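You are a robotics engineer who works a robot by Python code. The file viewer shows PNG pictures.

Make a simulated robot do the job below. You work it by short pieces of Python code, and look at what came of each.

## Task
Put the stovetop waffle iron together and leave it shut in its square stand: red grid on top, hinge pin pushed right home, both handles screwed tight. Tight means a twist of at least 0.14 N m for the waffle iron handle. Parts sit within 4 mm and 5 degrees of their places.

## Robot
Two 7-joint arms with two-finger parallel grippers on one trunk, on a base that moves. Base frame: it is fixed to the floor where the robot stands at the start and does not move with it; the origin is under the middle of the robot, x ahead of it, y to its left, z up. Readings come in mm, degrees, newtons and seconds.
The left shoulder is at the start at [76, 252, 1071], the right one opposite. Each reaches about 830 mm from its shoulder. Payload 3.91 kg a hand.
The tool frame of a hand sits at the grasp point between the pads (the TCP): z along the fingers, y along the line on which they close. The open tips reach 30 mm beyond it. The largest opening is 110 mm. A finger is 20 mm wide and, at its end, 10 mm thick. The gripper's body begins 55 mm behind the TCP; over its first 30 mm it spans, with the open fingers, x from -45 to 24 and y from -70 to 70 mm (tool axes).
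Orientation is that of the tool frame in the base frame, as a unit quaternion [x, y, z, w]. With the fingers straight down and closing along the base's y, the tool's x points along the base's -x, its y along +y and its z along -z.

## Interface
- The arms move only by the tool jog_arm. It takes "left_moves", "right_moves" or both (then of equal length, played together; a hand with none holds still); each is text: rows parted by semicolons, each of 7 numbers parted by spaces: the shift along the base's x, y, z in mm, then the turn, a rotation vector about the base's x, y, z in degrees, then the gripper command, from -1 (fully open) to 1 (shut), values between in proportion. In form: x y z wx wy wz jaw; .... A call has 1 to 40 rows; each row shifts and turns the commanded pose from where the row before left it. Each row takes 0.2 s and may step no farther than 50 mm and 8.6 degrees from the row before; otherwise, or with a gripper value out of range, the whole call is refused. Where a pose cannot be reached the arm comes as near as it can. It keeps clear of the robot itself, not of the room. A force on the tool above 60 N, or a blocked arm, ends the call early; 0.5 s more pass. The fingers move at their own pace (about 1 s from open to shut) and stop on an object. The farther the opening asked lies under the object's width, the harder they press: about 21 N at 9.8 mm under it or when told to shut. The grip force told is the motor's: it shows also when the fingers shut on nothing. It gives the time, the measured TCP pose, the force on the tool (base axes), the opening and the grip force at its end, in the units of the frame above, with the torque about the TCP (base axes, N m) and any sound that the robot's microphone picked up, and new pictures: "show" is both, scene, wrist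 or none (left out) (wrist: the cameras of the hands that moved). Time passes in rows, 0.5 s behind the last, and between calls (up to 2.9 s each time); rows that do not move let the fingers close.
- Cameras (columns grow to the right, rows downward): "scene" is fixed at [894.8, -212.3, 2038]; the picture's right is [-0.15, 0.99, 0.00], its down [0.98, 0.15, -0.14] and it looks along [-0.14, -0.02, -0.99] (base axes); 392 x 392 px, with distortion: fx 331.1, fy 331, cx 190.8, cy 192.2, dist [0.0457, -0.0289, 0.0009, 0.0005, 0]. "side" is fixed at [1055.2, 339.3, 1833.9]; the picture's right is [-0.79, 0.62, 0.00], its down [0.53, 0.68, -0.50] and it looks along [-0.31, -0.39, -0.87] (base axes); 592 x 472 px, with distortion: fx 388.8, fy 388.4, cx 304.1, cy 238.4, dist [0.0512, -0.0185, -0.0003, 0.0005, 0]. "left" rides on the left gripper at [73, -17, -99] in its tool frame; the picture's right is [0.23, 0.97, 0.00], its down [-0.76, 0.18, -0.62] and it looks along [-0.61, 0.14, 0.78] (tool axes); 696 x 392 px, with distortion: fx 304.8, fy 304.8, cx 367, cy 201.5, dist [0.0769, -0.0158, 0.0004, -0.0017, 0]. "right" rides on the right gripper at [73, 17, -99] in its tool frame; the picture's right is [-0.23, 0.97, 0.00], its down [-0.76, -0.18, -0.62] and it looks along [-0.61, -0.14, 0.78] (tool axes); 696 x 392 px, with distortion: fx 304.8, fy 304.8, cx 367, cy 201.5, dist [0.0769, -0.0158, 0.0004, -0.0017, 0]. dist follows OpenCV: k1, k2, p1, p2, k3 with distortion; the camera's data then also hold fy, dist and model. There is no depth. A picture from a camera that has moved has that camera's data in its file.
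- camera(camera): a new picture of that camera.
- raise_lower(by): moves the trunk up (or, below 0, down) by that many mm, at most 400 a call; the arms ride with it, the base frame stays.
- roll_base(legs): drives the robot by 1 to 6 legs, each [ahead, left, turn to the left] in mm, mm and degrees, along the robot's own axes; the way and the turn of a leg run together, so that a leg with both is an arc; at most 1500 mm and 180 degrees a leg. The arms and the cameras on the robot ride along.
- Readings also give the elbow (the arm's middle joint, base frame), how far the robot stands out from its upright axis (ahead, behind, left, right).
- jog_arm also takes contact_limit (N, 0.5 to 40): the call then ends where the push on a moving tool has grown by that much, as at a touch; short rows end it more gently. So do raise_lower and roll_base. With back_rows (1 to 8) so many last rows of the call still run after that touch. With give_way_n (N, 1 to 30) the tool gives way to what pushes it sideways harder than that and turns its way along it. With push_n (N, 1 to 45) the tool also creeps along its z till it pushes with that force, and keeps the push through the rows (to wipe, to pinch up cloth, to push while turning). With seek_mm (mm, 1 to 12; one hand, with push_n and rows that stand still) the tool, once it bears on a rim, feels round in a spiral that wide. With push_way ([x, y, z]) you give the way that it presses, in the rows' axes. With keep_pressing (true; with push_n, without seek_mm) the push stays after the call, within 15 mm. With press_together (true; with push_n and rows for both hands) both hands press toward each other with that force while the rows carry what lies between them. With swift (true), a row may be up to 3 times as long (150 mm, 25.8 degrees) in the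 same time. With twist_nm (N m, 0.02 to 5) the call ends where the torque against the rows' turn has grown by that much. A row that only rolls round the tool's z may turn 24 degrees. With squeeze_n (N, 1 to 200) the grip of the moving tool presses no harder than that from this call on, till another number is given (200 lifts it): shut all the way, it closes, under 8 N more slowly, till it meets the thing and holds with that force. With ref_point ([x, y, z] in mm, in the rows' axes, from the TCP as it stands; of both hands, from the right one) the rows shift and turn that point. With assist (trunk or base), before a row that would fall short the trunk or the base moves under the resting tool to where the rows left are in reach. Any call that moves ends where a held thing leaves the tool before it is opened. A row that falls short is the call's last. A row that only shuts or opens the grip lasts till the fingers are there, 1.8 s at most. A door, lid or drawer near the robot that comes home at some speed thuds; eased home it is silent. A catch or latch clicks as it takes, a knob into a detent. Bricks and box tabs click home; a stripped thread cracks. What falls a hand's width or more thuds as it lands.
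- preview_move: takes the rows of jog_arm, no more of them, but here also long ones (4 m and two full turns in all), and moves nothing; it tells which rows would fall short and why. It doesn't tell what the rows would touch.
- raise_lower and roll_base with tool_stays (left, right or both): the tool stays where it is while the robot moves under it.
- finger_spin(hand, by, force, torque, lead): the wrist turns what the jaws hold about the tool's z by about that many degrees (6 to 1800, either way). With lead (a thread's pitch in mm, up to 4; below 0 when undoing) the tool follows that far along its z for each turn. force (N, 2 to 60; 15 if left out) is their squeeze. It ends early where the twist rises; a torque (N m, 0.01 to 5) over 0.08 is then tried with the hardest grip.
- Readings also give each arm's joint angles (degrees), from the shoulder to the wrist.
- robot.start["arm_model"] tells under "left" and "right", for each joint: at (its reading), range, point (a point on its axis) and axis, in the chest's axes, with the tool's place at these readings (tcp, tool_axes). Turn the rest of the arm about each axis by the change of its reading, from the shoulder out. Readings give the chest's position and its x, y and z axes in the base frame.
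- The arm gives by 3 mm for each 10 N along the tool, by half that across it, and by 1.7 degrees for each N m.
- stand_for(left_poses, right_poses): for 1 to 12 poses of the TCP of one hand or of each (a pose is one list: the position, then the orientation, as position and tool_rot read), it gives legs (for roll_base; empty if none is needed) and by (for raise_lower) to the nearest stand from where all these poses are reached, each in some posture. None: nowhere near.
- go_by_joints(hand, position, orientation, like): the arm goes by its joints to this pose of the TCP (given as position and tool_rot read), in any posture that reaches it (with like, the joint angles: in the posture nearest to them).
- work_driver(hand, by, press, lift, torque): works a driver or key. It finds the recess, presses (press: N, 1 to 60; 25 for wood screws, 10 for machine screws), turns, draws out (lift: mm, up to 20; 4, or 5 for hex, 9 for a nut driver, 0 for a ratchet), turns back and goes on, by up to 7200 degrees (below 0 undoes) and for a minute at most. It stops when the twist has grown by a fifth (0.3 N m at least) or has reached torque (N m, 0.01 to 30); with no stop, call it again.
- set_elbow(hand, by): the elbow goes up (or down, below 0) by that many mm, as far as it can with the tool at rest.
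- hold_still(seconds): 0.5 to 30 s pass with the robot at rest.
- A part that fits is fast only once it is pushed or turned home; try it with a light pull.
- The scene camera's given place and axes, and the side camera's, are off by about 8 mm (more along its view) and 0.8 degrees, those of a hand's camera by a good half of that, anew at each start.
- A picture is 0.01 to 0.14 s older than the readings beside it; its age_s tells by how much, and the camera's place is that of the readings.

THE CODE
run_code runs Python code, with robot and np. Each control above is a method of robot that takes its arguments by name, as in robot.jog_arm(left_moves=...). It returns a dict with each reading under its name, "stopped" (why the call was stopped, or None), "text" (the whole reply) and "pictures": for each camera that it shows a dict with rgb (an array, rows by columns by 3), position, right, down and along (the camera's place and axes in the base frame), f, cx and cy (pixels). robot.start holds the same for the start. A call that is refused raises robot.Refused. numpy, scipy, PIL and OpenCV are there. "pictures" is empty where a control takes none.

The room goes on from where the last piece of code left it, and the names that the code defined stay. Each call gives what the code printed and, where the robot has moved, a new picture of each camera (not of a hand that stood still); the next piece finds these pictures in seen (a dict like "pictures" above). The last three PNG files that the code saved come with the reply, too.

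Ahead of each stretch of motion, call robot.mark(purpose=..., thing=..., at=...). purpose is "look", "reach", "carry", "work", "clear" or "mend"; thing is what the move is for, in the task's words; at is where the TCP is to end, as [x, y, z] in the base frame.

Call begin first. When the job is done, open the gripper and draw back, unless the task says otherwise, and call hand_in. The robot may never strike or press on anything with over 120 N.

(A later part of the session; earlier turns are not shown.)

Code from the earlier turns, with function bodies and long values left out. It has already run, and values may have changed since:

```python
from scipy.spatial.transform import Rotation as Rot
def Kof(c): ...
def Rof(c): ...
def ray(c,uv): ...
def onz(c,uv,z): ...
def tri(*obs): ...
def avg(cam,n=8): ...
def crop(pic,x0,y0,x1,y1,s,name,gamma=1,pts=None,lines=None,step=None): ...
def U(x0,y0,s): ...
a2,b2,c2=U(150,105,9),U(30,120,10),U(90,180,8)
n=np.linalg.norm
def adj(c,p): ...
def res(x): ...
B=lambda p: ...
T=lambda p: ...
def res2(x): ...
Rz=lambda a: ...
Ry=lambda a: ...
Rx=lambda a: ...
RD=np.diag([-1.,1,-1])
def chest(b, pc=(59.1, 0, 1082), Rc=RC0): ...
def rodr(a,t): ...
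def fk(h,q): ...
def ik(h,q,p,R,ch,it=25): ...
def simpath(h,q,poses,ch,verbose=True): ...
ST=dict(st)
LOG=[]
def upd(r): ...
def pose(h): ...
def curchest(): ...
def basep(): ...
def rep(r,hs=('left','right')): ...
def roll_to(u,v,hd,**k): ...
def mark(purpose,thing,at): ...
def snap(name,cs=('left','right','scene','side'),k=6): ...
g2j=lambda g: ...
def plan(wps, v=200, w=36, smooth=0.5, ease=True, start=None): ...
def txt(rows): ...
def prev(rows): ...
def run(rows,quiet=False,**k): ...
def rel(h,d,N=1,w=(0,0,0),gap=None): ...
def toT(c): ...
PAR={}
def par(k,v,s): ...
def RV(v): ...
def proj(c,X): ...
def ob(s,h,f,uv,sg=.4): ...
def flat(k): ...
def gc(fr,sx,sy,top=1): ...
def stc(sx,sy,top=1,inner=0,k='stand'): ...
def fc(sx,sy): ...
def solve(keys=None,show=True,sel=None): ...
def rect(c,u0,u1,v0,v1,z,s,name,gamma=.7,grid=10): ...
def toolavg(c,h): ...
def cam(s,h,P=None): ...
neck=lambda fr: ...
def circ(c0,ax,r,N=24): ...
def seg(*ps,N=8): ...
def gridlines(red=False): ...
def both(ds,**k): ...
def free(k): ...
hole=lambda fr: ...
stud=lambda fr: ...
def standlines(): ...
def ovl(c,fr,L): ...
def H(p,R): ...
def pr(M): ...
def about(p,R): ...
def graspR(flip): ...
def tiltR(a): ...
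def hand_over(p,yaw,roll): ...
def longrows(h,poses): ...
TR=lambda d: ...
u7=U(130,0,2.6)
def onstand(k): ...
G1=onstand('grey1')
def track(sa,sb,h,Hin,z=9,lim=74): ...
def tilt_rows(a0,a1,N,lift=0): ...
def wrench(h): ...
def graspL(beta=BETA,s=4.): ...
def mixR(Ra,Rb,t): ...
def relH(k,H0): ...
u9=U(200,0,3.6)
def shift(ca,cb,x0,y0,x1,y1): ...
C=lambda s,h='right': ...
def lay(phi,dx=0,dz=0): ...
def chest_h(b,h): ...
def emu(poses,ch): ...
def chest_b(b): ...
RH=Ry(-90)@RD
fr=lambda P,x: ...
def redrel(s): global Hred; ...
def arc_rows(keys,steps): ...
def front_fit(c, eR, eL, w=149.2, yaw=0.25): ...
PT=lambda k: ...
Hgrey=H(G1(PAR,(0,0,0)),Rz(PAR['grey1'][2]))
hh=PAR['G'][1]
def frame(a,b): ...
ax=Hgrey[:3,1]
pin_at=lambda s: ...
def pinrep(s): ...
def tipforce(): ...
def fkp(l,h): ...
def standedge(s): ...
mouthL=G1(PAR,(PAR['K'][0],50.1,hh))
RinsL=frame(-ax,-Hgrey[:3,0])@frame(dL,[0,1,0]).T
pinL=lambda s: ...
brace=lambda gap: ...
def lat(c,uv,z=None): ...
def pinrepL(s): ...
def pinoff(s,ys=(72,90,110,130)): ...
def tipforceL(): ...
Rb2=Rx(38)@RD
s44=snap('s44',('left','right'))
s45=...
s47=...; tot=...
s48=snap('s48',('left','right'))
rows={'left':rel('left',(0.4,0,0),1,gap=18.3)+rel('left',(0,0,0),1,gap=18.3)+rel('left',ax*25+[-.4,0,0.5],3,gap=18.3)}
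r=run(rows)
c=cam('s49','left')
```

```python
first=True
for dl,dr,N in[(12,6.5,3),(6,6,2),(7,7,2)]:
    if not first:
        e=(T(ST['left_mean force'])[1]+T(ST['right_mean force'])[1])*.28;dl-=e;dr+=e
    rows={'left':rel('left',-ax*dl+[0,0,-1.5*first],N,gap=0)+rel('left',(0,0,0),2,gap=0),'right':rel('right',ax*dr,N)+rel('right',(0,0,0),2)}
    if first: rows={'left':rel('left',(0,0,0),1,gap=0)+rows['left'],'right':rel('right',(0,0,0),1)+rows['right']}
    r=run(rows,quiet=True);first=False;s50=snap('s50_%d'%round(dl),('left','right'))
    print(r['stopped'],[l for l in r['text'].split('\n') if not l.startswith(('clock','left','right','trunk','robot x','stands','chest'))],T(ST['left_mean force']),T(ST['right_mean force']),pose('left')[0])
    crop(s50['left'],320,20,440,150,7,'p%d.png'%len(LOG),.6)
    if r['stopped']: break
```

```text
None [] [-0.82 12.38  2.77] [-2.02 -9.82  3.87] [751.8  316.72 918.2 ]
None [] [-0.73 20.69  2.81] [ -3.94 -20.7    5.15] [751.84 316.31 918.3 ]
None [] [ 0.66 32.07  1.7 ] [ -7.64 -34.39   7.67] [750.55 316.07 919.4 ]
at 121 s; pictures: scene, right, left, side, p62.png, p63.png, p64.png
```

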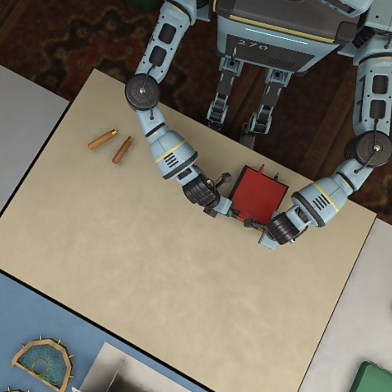

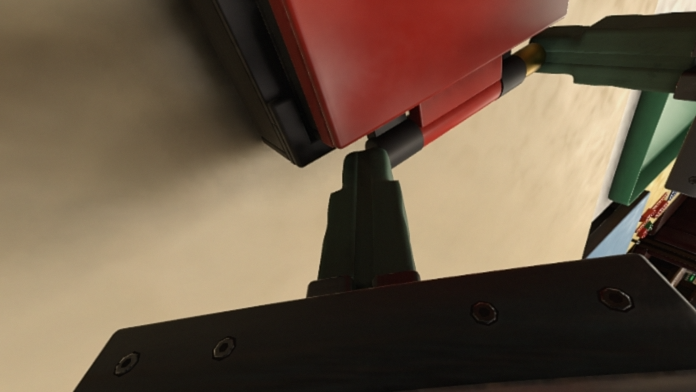

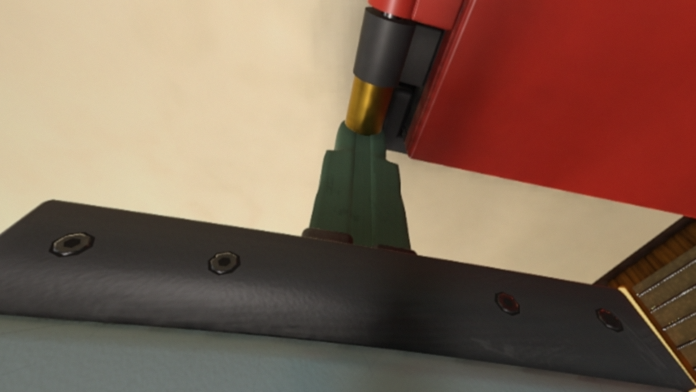

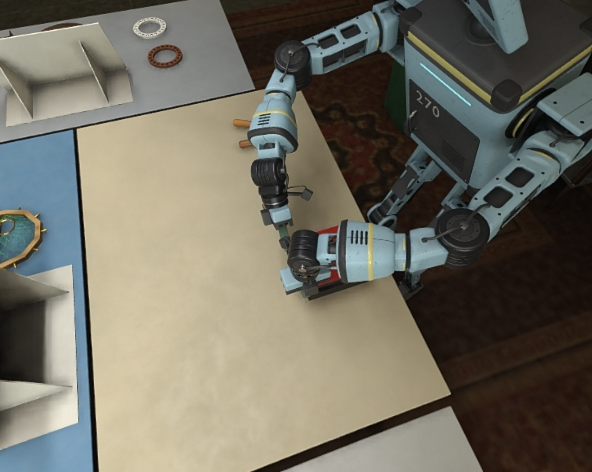

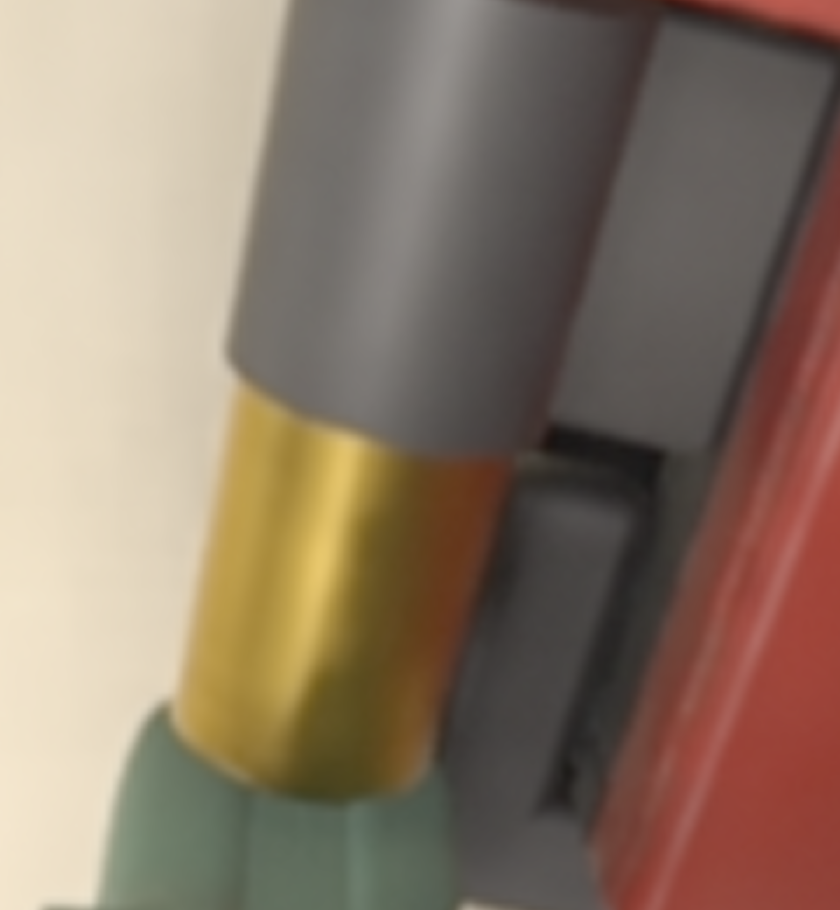

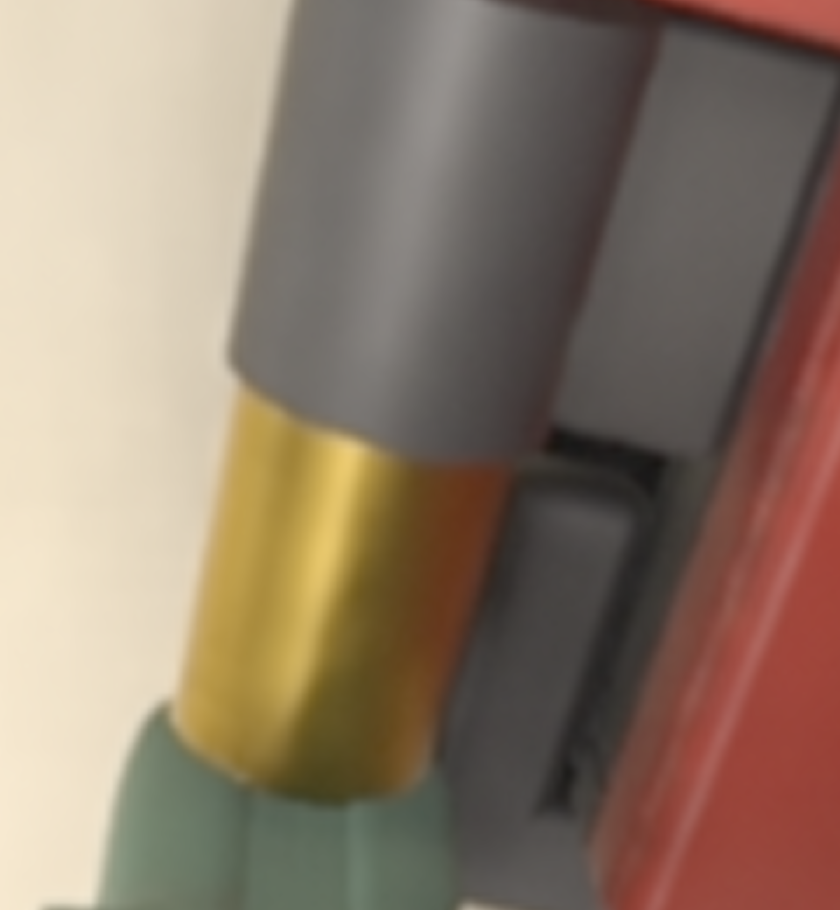

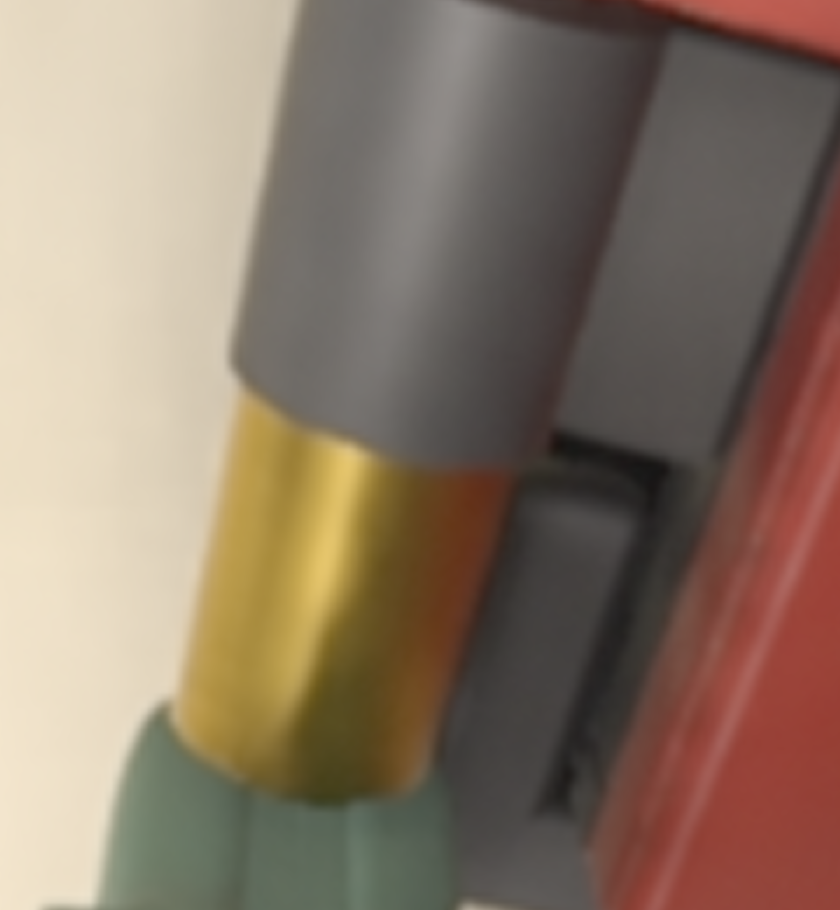

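```python
u12=U(190,130,5)
h2h,e=tri((C('s0'),c2(677,135)),(C('s9'),u12(292,110)),(C('s16','left'),u9(1146,149)),(C('s17','left'),u9(1180,202)),(C('s9','left'),(42,168)));print(h2h,e)
h1h,e=tri((C('s0'),c2(320,138)),(C('s9'),u12(133,323)),(C('s0','side'),a2(1038,186)),(C('s0','scene'),b2(860,106)));print(h1h,e)
h2e=onz(C('s10'),u7(501,631),853.8);h1e=onz(C('s12'),u7(903,583),853.8);print(h2e,h1e,n(h2e-h2h),n(h1e-h1h))
def hpick(hh_,he):
    d=(hh_-he)*[1,1,0];d/=n(d);R=np.array([d,np.cross([0,0,-1],d),[0,0,-1]]).T;p=hh_-d*45;p[2]=872.5;return p,R
php,Rhp=hpick(h2h,h2e);print(php)
RL0=Rx(-45)@RH;Rho=Rx(30)@Rz(180)@RD
studG=G1(PAR,(-112,29.9,6.75))+[-1.3,0,0];studR=G1(PAR,(-112,-29.9,2*hh-6.75))+[-1.3,0,0];print(studG,studR)
ho_R=lambda s:s+[-7-45,0,0]-Rho[:,2]*18.7
ho_L=lambda s,back=0:s+[-7-116+16-back,0,0]
pl,Rl=pose('left');pR,RR=pose('right')
PL=[(pl+ax*30,Rl),((700,350,990),mixR(Rl,RD,.4)),((560,330,980),Ry(-40)@RD),((450,290,900),Rx(-20)@Ry(-80)@RD),(ho_L(studG,55),RL0),(ho_L(studG,55),RL0),(ho_L(studG,55),RL0),(ho_L(studG),RL0),(ho_L(studG,-8),Rx(100)@RL0),(ho_L(studG,-8),Rx(200)@RL0),(ho_L(studG,-8),Rx(300)@RL0)]
PR=[(pR-ax*30,RR),((740,-60,960),mixR(RR,Rhp,.5)),(php+[0,0,50],Rhp),(php,Rhp),(php+[0,0,80],Rhp),((600,0,980),Rx(15)@Rz(-90)@RD),(ho_R(studG),Rho),(ho_R(studG),Rho)]+[(ho_R(studG)+[30,-100,80],Rho)]*3
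print(prev({'right':longrows('right',PR),'left':longrows('left',PL)}))
simpath('left',ST['left_joint angles'],PL,curchest());simpath('right',ST['right_joint angles'],PR,curchest());
```

```text
[ 673.52 -269.23  851.57] [0.2, 1.3, 1.0, 0.4, 0.9]
[ 679.46 -329.34  854.14] [0.9, 1.5, 1.4, 1.2]
[ 788.44 -276.39  853.8 ] [ 783.5  -385.66  853.8 ] 115.16329694058186 118.30157970612481
[ 718.43 -272.03  872.5 ]
[546.94 263.08 887.91] [547.17 203.28 900.47]
left hand would fall short: row 4, 5, 6 (row 4: joint 4 at its end (1 is at the shoulder); short by 96.0 mm and 29.0 degrees; another posture of the arm reaches the last pose; with assist the robot looks for a place from which the rows are in reach)
left [750. 346. 919.] [101.  19. -94.  53.  86. -81. 113.] err 0.0 0.0 max 0.0 elb [ 458.  419. 1163.] wr [ 750.  338. 1109.] d 599
left [700. 350. 990.] [107.  31. -93.  76.  88. -86.  86.] err 0.0 0.0 max 0.0 elb [ 421.  480. 1201.] wr [ 698.  345. 1180.] d 541
left [560. 330. 980.] [ 105.   62. -105.  137.   37.  -64.   75.] err 0.0 0.0 max 0.0 elb [ 272.  582. 1191.] wr [ 438.  330. 1126.] d 293
left [450. 290. 900.] [  60.   63. -114.  136.  -65.  -73.  130.] err 0.1 0.0 max 3.9 elb [ 201.  569. 1072.] wr [263. 301. 931.] d 297
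left [385. 263. 888.] [  46.   56. -116.  131.  -85.  -89.  155.] err 0.0 0.0 max 0.0 elb [ 186.  542. 1020.] wr [195. 263. 888.] d 322
left [385. 263. 888.] [  46.   56. -116.  131.  -85.  -89.  155.] err 0.0 0.0 max 0.0 elb [ 186.  542. 1020.] wr [195. 263. 888.] d 322
left [385. 263. 888.] [  46.   56. -116.  131.  -85.  -89.  155.] err 0.0 0.0 max 0.0 elb [ 186.  542. 1020.] wr [195. 263. 888.] d 322
left [440. 263. 888.] [  52.   54. -112.  129.  -76.  -84.  155.] err 0.0 0.0 max 0.0 elb [ 212.  539. 1021.] wr [250. 263. 888.] d 332
left [448. 263. 888.] [  58.   52. -118.  128.  -73.  -88.   57.] err 0.0 0.0 max 0.1 elb [ 237.  538. 1028.] wr [258. 263. 888.] d 334
left [448. 263. 888.] [  66.   49. -127.  128.  -71.  -93.  -42.] err 0.1 0.0 max 0.1 elb [ 266.  534. 1036.] wr [258. 263. 888.] d 335
left [448. 263. 888.] [  74.   44. -138.  128.  -67. -101. -139.] err 0.1 0.0 max 0.1 elb [ 306.  523. 1048.] wr [258. 263. 888.] d 335
right [759. 131. 917.] [ 100.   21. -101.   72.  -71.   42. -126.] err 0.0 0.0 max 0.0 elb [ 611. -239. 1155.] wr [ 760.   17. 1069.] d 554
right [740. -60. 960.] [ 115.   44. -111.   96.  -77.   57. -119.] err 0.0 0.0 max 0.0 elb [ 581. -370. 1227.] wr [ 740. -120. 1140.] d 475
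right [ 718. -272.  922.] [ 119.   65. -121.  102.  -90.   68. -127.] err 0.0 0.0 max 0.0 elb [ 509. -468. 1225.] wr [ 718. -272. 1113.] d 450
right [ 718. -272.  872.] [ 114.   62. -123.   99.  -92.   62. -127.] err 0.0 0.0 max 0.0 elb [ 520. -457. 1209.] wr [ 718. -272. 1063.] d 463
right [ 718. -272.  952.] [ 123.   66. -120.  103.  -88.   72. -128.] err 0.0 0.0 max 0.0 elb [ 503. -473. 1234.] wr [ 718. -272. 1143.] d 445
right [600.   0. 980.] [ 121.   39. -114.  122.  -90.   57.    4.] err 0.0 0.0 max 0.0 elb [ 590. -342. 1260.] wr [ 600.  -49. 1164.] d 366
right [495. 254. 904.] [  98.    1. -104.  100. -119.   51.  122.] err 0.0 0.0 max 0.0 elb [ 594. -125. 1141.] wr [ 495.  159. 1069.] d 459
right [495. 254. 904.] [  98.    1. -104.  100. -119.   51.  122.] err 0.0 0.0 max 0.0 elb [ 594. -125. 1141.] wr [ 495.  159. 1069.] d 459
right [525. 154. 984.] [ 107.   20. -100.  119. -110.   54.  118.] err 0.0 0.0 max 0.0 elb [ 616. -232. 1199.] wr [ 525.   59. 1149.] d 377
right [525. 154. 984.] [ 107.   20. -100.  119. -110.   54.  118.] err 0.0 0.0 max 0.0 elb [ 616. -232. 1199.] wr [ 525.   59. 1149.] d 377
right [525. 154. 984.] [ 107.   20. -100.  119. -110.   54.  118.] err 0.0 0.0 max 0.0 elb [ 616. -232. 1199.] wr [ 525.   59. 1149.] d 377
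at 121 s; pictures: scene, side
```

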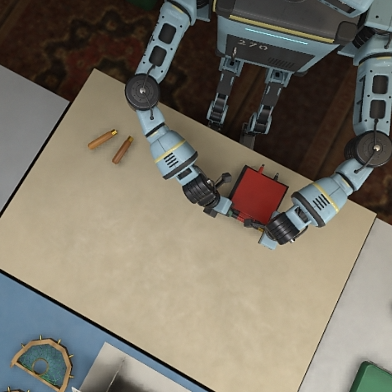

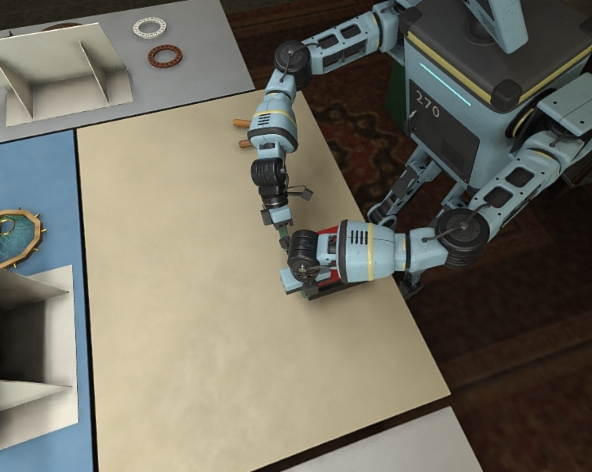

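```python
PL=[(pl+ax*30,Rl),((710,345,985),mixR(Rl,RD,.45)@Ry(8)),((625,310,975),Rz(15)@Ry(-40)@RD),((560,285,935),Ry(-70)@RD),((490,270,892),Rx(-12)@Ry(-86)@RD),(ho_L(studG,55),RL0)]
PR=[(pR-ax*30,RR),((750,20,955),mixR(RR,Rhp,.3)),((738,-110,955),mixR(RR,Rhp,.6)),((725,-220,945),mixR(RR,Rhp,.85)),(php+[0,5,60],Rhp),(php+[0,0,50],Rhp)]
r0={'left':rel('left',ax*24,4),'right':rel('right',-ax*26,4)}
r1=plan({'left':[x+(g_,) for x,g_ in zip(PL[1:],(5,25,40,46,46))],'right':[x+(g_,) for x,g_ in zip(PR[1:],(10,35,50,50,50))]},v=230,w=40,start={'left':(pl+ax*6,RinsL),'right':(pR-ax*7,Rb2)})
rows={h:r0[h]+r1[h] for h in r0};print(len(rows['left']),prev(rows))
simpath('left',ST['left_joint angles'],PL,curchest());
```

```text
30 every row is in reach
left [750. 346. 919.] [101.  19. -94.  53.  86. -81. 113.] err 0.0 0.0 max 0.0 elb [ 458.  419. 1163.] wr [ 750.  338. 1109.] d 599
left [710. 345. 985.] [105.  27. -90.  66.  94. -89.  75.] err 0.0 0.0 max 0.0 elb [ 434.  462. 1190.] wr [ 725.  361. 1174.] d 571
left [625. 310. 975.] [ 106.   46. -104.  124.   38.  -75.   91.] err 0.0 0.0 max 0.0 elb [ 357.  539. 1191.] wr [ 507.  278. 1121.] d 355
left [560. 285. 935.] [  88.   53. -117.  135.  -25.  -73.  105.] err 0.0 0.0 max 0.0 elb [ 301.  558. 1120.] wr [ 381.  285. 1000.] d 302
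left [490. 270. 892.] [  69.   51. -121.  128.  -62.  -84.  125.] err 0.0 0.0 max 0.0 elb [ 268.  543. 1052.] wr [300. 273. 905.] d 333
left [385. 263. 888.] [  54.   54. -126.  131.  -82.  -94.  156.] err 0.0 0.0 max 0.0 elb [ 215.  540. 1023.] wr [195. 263. 888.] d 322
at 121 s; pictures: scene, side
```

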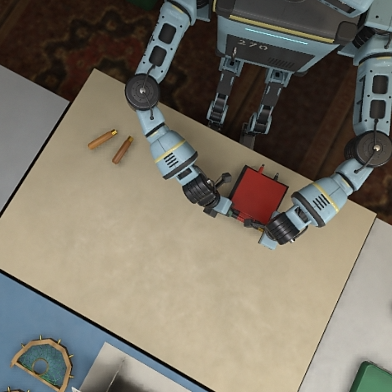

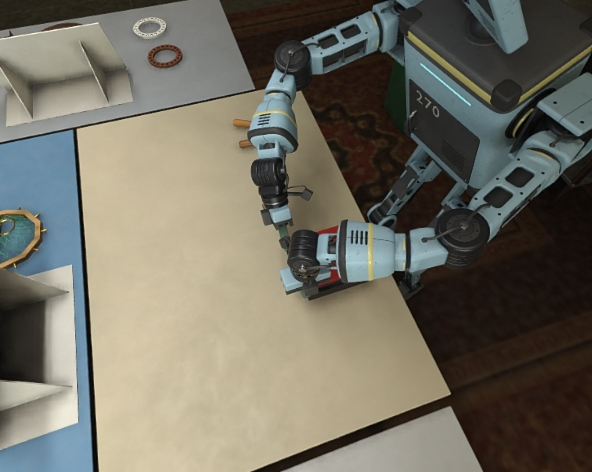

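```python
PL[3]=((560,285,944),Ry(-70)@RD);PL[4]=((487,270,902),Rx(-12)@Ry(-87)@RD)
r1=plan({'left':[x+(g_,) for x,g_ in zip(PL[1:],(5,25,40,46,46))],'right':[x+(g_,) for x,g_ in zip(PR[1:],(10,35,50,50,50))]},v=230,w=40,start={'left':(pl+ax*6,RinsL),'right':(pR-ax*7,Rb2)})
rows={h:r0[h]+r1[h] for h in r0};print(prev(rows))
if prev(rows).startswith('every'):
    mark('clear','hinge pin',pl+ax*6);r=run(r0);s51=snap('s51',('left','right'))
    r1=plan({'left':[x+(g_,) for x,g_ in zip(PL[1:],(5,25,40,46,46))],'right':[x+(g_,) for x,g_ in zip(PR[1:],(10,35,50,50,50))]},v=230,w=40)
    mark('reach','waffle iron handle',php);r=run(r1);s52=snap('s52')
    crop(s51['left'],300,0,480,170,5,'c.png',.6);crop(s52['right'],200,0,550,280,3.3,'a.png',.8);crop(s52['left'],220,0,520,230,4,'b.png',.6)
```

```text
every row is in reach
t 121.8 stopped: None
  TEXT ["left joints allow a turn about the tool's z of: [280.0, -60.0]", "right joints allow a turn about the tool's z of: [340.0, -40.0]"]
  left p [753.29 321.49 917.8 ] z [-0.002, 0.001, -1.0] y [-1.0, -0.005, 0.002] F [-0.44 -0.26 -0.1 ] M [ 0.01  0.01 -0.02] gap 0.1 gf 16.2 q [101.  17. -95.  53.  89. -80. 113.]
  right p [758.51 149.47 916.5 ] z [-0.001, 0.616, -0.788] y [0.005, 0.788, 0.616] F [0.  0.  0.8] M [0.04 0.01 0.  ] gap 0.2 gf 16.2 q [  99.   19. -100.   70.  -72.   41. -126.]
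t 127.4 stopped: None
  TEXT ["left joints allow a turn about the tool's z of: [330.0, -10.0]", "right joints allow a turn about the tool's z of: [300.0, -40.0]"]
  left p [385.05 263.44 887.3 ] z [1.0, -0.001, -0.002] y [-0.001, 0.707, -0.707] F [ 0.31  0.32 -0.4 ] M [ 0.    0.02 -0.01] gap 47.1 gf 0.0 q [  50.   55. -120.  131.  -84.  -91.  155.]
  right p [ 716.75 -271.52  921.4 ] z [-0.005, 0.005, -1.0] y [0.06, 0.998, 0.005] F [ 0.19  0.07 -0.1 ] M [-0.05  0.01 -0.03] gap 49.9 gf 0.1 q [ 118.   66. -120.  102.  -90.   69. -128.]
at 127 s; pictures: scene, right, left, side, c.png, a.png, b.png
```

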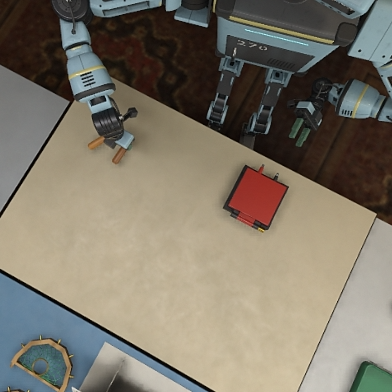

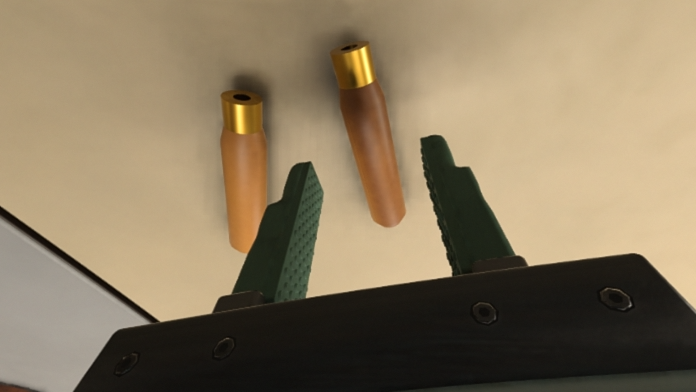

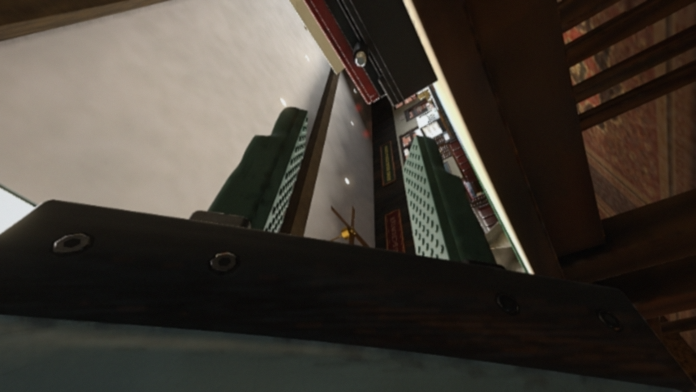

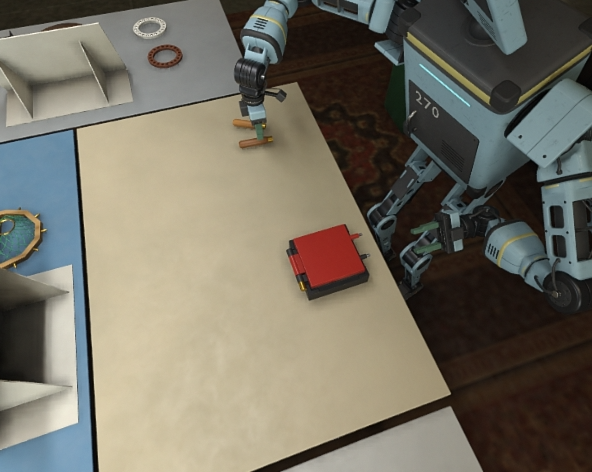

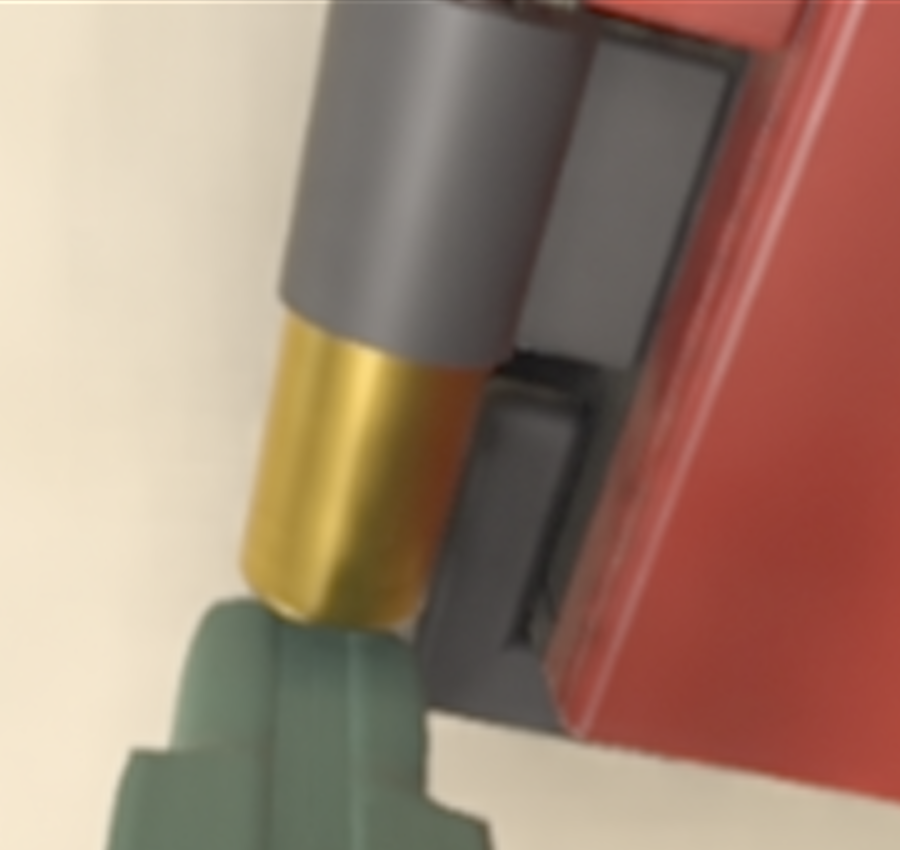

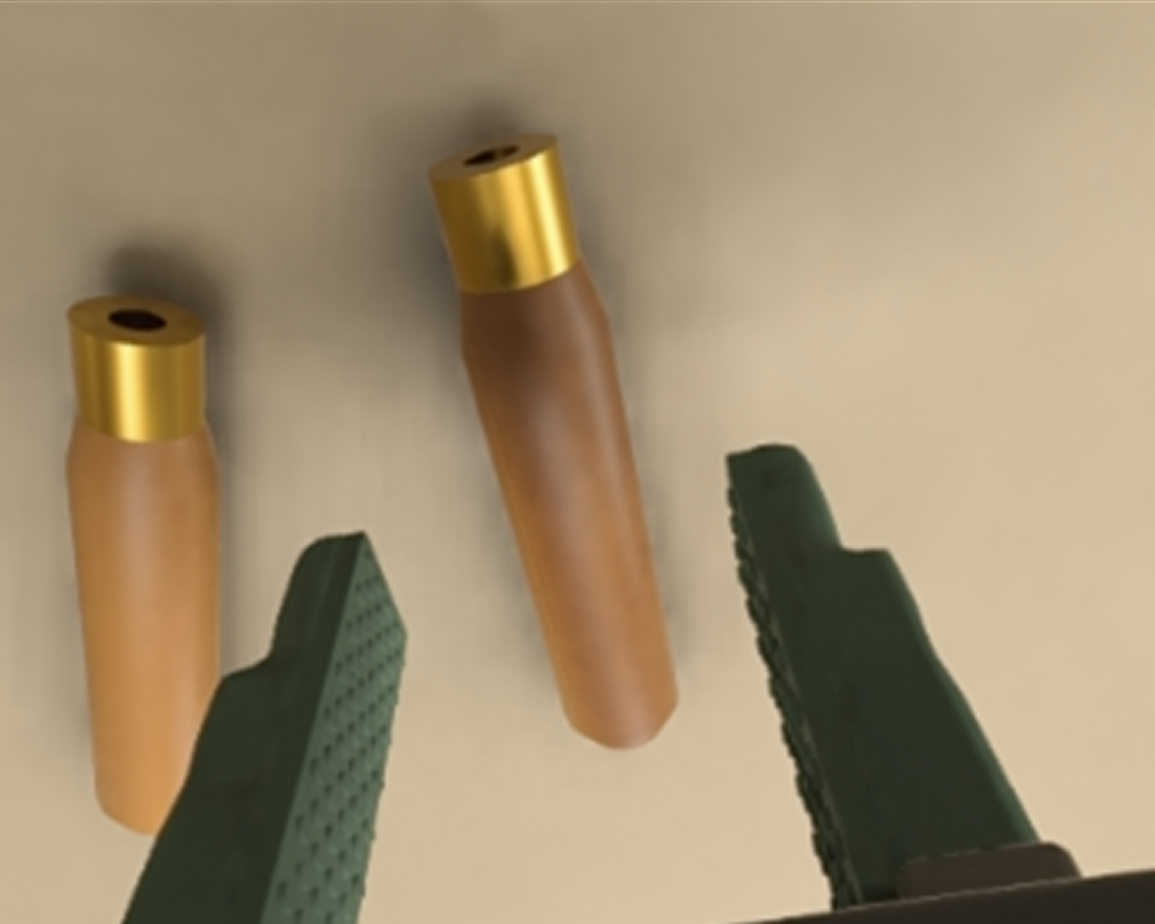

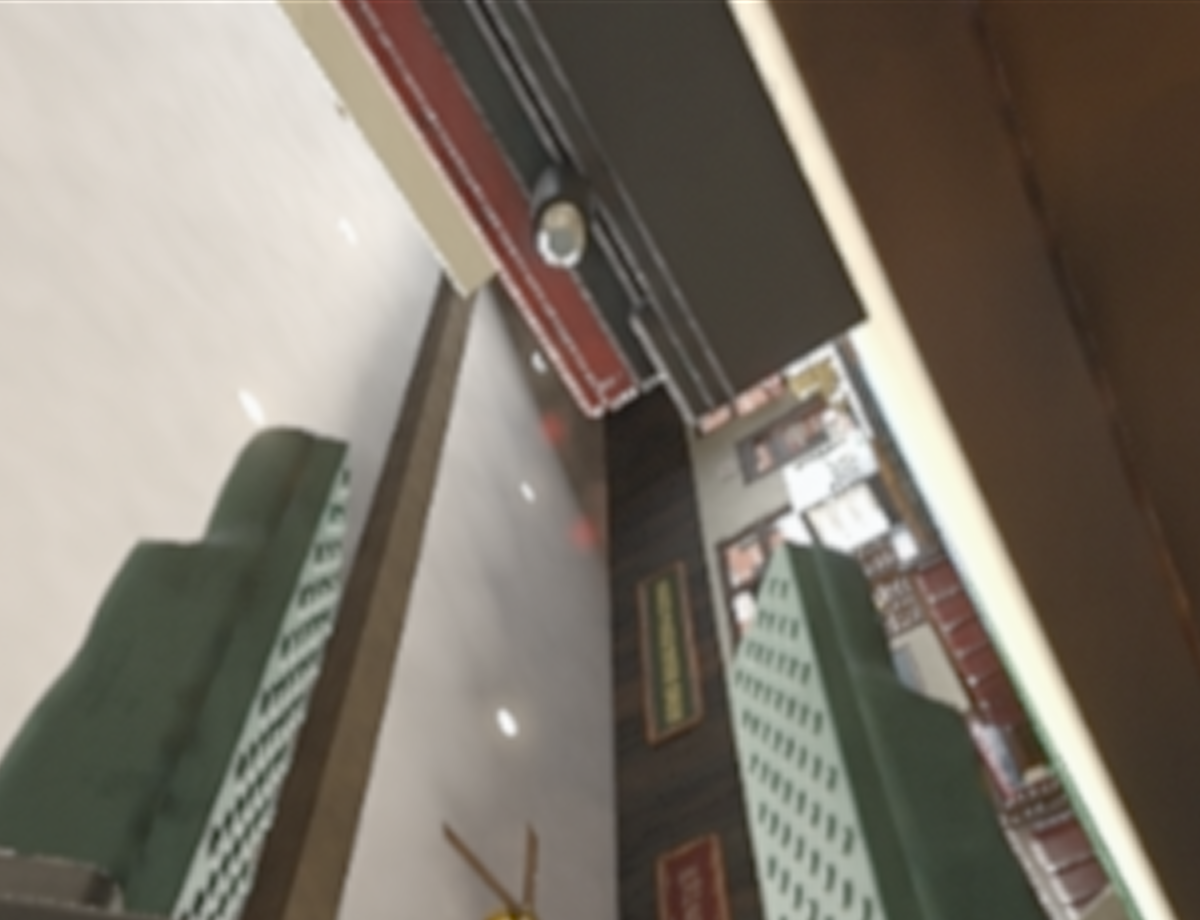

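```python
c=cam('s52','right');uh=U(200,0,3.3);zz=853.8
h2h=onz(c,uh(492,156),zz);h1h=onz(c,uh(137,320),zz)
h2e=(onz(c,uh(567,722),zz)+onz(c,uh(679,698),zz))/2;h1e=(onz(c,uh(85,640),zz)+onz(c,uh(219,650),zz))/2
print(h2h,h2e,h1h,h1e,n(onz(c,uh(428,173),zz)-onz(c,uh(557,140),zz)),n(onz(c,uh(567,722),zz)-onz(c,uh(679,698),zz)))
php,Rhp=hpick(h2h,h2e);php[2]=873;p,R=c['tool'];d=php-p;print(d)
r=run({'right':rel('right',d,10,w=np.degrees(Rot.from_matrix(Rhp@R.T).as_rotvec()),gap=44)},contact_limit=5)
r=run({'right':rel('right',(0,0,0),1,gap=0)});s53=snap('s53',('right',));crop(s53['right'],200,0,550,280,3.3,'a.png',.8)
cl=cam('s52','left');o,dd=ray(cl,U(220,0,4)(561,242));print('grey stud by left cam',o+dd*(studG[0]-o[0])/dd[0],studG)
```

```text
[ 672.52 -267.27  853.8 ] [ 781.94 -274.54  853.8 ] [ 679.35 -329.01  853.8 ] [ 737.62 -360.37  853.8 ] 19.440537905657166 24.619835325897828
[  0.8    0.81 -48.08]
t 129.8 stopped: None
  TEXT ["right joints allow a turn about the tool's z of: [290.0, -40.0]"]
  right p [ 717.74 -270.74  874.2 ] z [0.002, -0.002, -1.0] y [0.067, 0.998, -0.002] F [1.23 0.43 0.1 ] M [ 0.02  0.03 -0.01] gap 43.8 gf 0.0 q [ 113.   63. -122.   99.  -92.   62. -126.]
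t 130.6 stopped: None
  TEXT ["right joints allow a turn about the tool's z of: [290.0, -40.0]"]
  right p [ 717.9  -270.58  874.1 ] z [0.002, -0.002, -1.0] y [0.067, 0.998, -0.002] F [ 0.1  -0.28  0.1 ] M [-0.02 -0.01  0.01] gap 24.0 gf 21.2 q [ 113.   63. -122.   99.  -92.   62. -126.]
grey stud by left cam [546.94 262.66 887.33] [546.94 263.08 887.91]
at 131 s; pictures: scene, right, side, a.png
```

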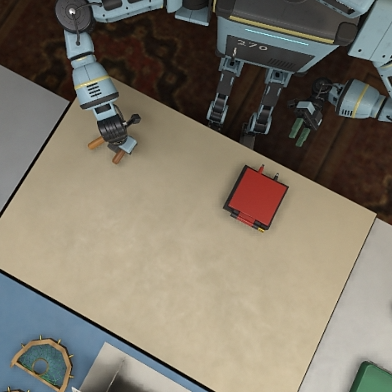

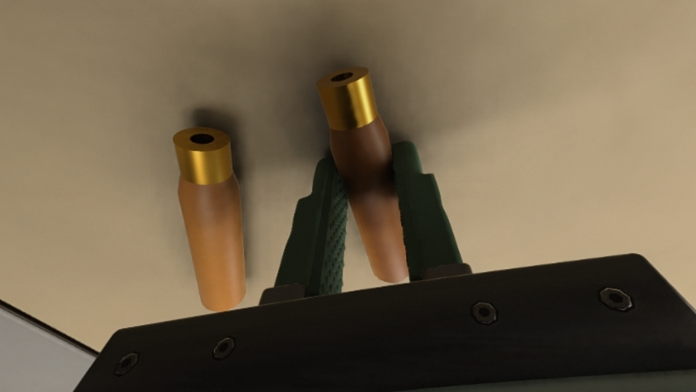

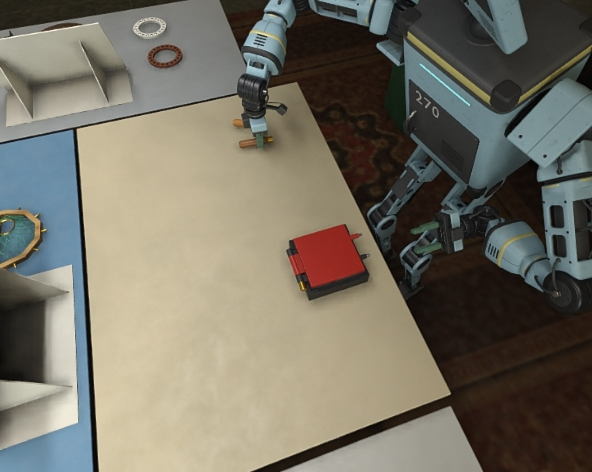

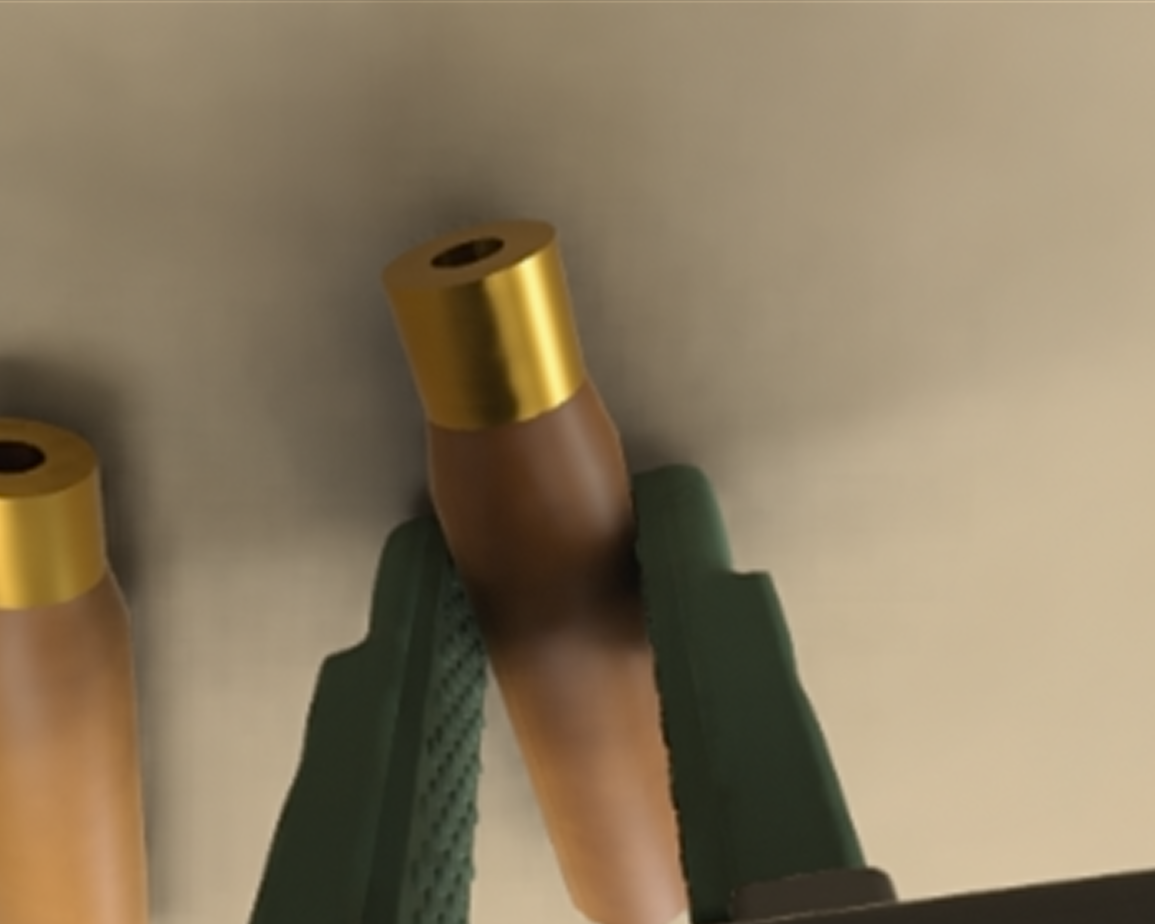

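```python
def inhandR(s,uv):
    c=cam(s,'right');p,R=c['tool'];X=onz(c,uv,852.7);hT=R.T@(X-p);d=np.array([1,0,0.]);d=d-(R[2]@d)*R[2];return hT,d/n(d)
hT,hD=inhandR('s53',uh(467,253));print(hT,hD)
xg=Hgrey[:3,0];studG=np.array([546.9,262.8,887.6])
Rho=frame(xg,(Rx(30)@Rz(180)@RD)[:,1])@frame(hD,[0,1,0]).T
tgR=studG-xg*8-Rho@hT
pR,RR=pose('right')
W=[(pR+[-5,5,55],Rz(-8)@RR,None),((600,-20,975),Rx(12)@Rz(-100)@RD,None),(tgR+[0,-70,55],Rho,None),(tgR,Rho,None)]
rows=plan({'right':W},v=[120,220,220,80],w=41,smooth=.4);print(len(rows['right']),prev(rows))
if prev(rows).startswith('every'):
    mark('carry','waffle iron handle',tgR);r=run(rows);s54=snap('s54',('left','right'))
    crop(s54['right'],200,0,550,280,3.3,'a.png',.7);crop(s54['left'],220,0,520,230,4,'b.png',.6)
```

```text
[44.69 -0.13 20.8 ] [ 1. -0. -0.]
31 every row is in reach
t 137.1 stopped: None
  TEXT ["right joints allow a turn about the tool's z of: [90.0, -140.0]"]
  right p [494.65 250.8  905.4 ] z [-0.007, 0.504, -0.864] y [0.001, -0.864, -0.504] F [0.12 0.57 0.8 ] M [-0.02 -0.04  0.01] gap 24.0 gf 21.3 q [  98.    2. -105.  100. -118.   50.  122.]
at 137 s; pictures: scene, right, side, a.png, b.png
```

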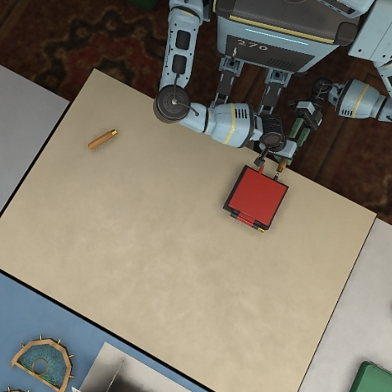

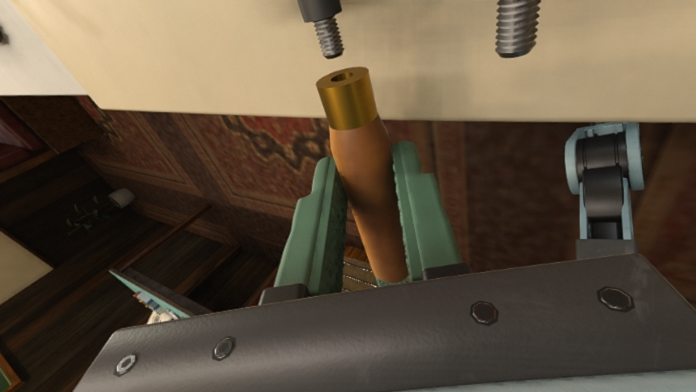

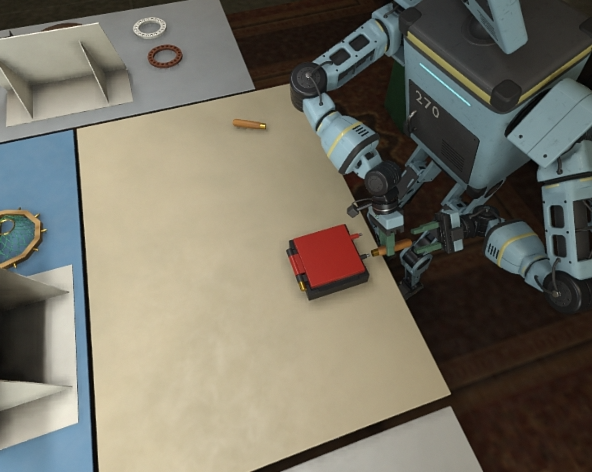

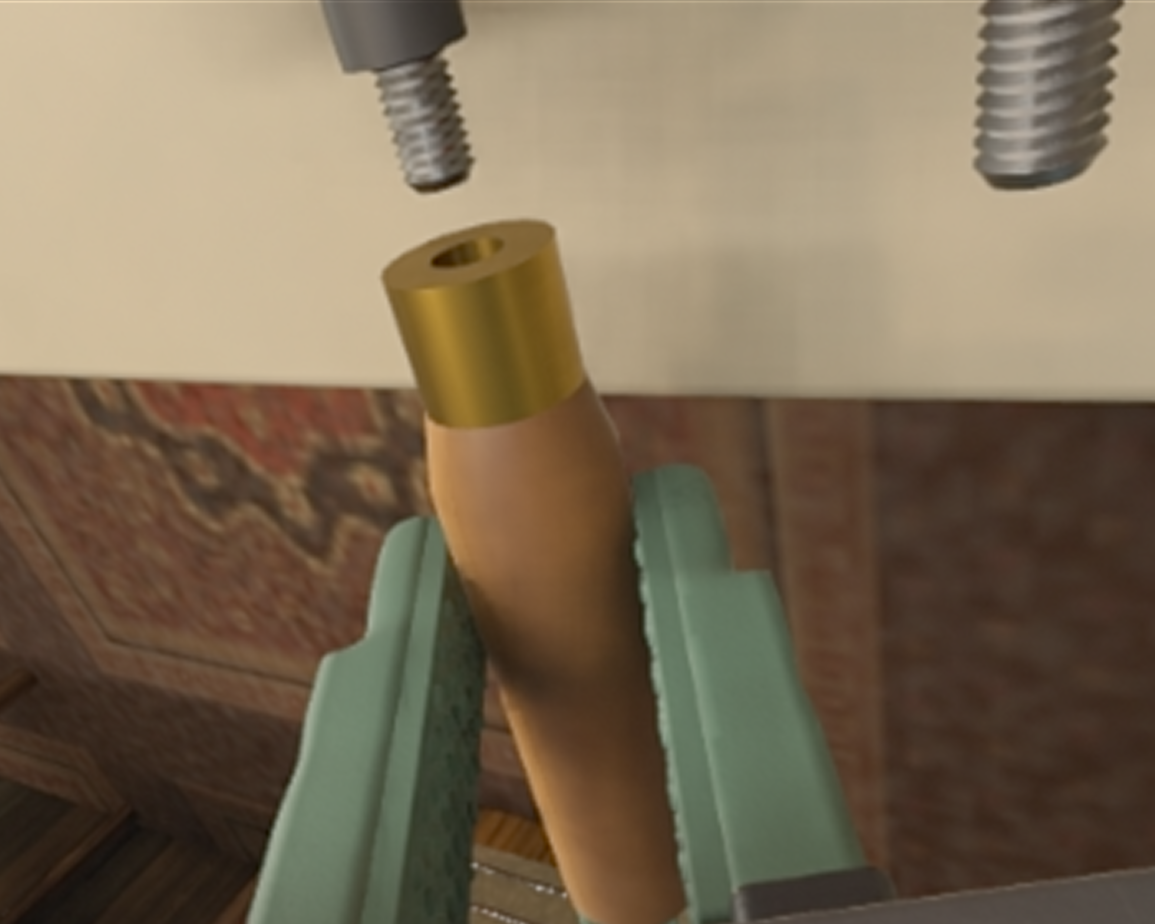

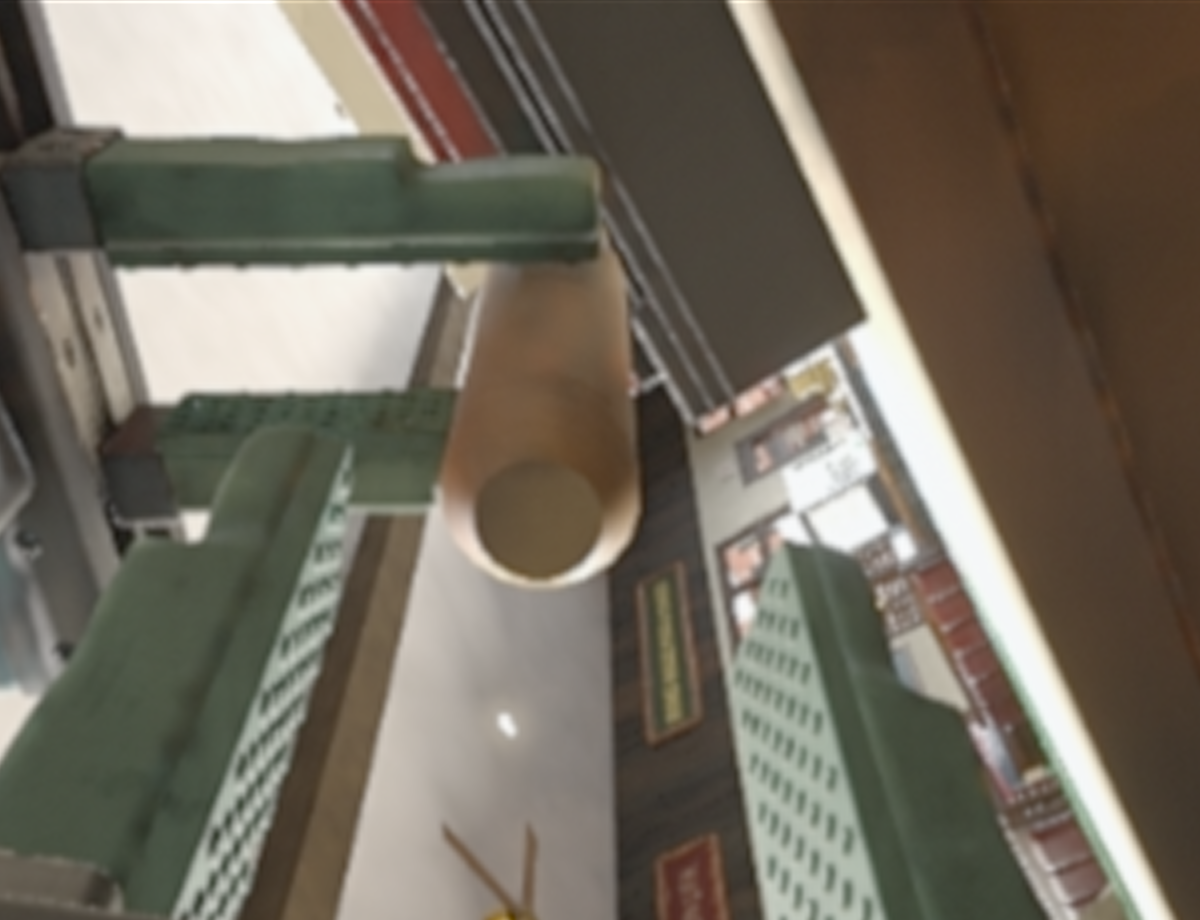

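```python
def onu(c,uv,u): o,d=ray(c,uv);return o+d*(u-o[0])/d[0]
cr,cl=cam('s54','right'),cam('s54','left');ul=U(220,0,4)
p,R=cr['tool'];hole_w=p+R@hT;end_w=p+R@(hT-hD*115.3);print('by R',hole_w,end_w)
eL=onu(cl,ul(539,520),end_w[0]);print('end by L',eL,'L tool',cl['tool'][0],cam('s52','left')['tool'][0])
print('grey stud',tri((cr,uh(440,186)),(cam('s52','left'),ul(561,242))),'red stud',onz(cr,uh(1030,181),900.4))
pl,Rl=cl['tool'];tg=(eL+end_w)/2+xg*15;d=tg-pl;print(d)
mark('reach','waffle iron handle',tg)
r=run({'left':rel('left',d,5,gap=38)});s55=snap('s55',('left','right'))
crop(s55['right'],280,130,500,300,5,'a.png',.7);crop(s55['left'],220,0,520,260,4,'b.png',.6)
```

```text
by R [538.92 262.61 886.93] [423.62 262.28 887.37]
end by L [423.62 261.3  887.23] L tool [385.84 263.72 886.56] [385.79 263.81 886.8 ]
grey stud (array([546.19, 262.82, 887.49]), [0.4, 0.4]) red stud [545.98 203.79 900.4 ]
[52.78 -1.87  0.74]
t 138.7 stopped: None
  TEXT ["left joints allow a turn about the tool's z of: [330.0, -10.0]"]
  left p [436.42 261.27 888.4 ] z [1.0, -0.001, -0.002] y [-0.001, 0.707, -0.707] F [-0.09 -0.35  0.4 ] M [ 0.04 -0.01 -0.02] gap 38.0 gf 0.0 q [  55.   53. -116.  129.  -76.  -87.  155.]
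at 139 s; pictures: scene, left, side, a.png, b.png
```

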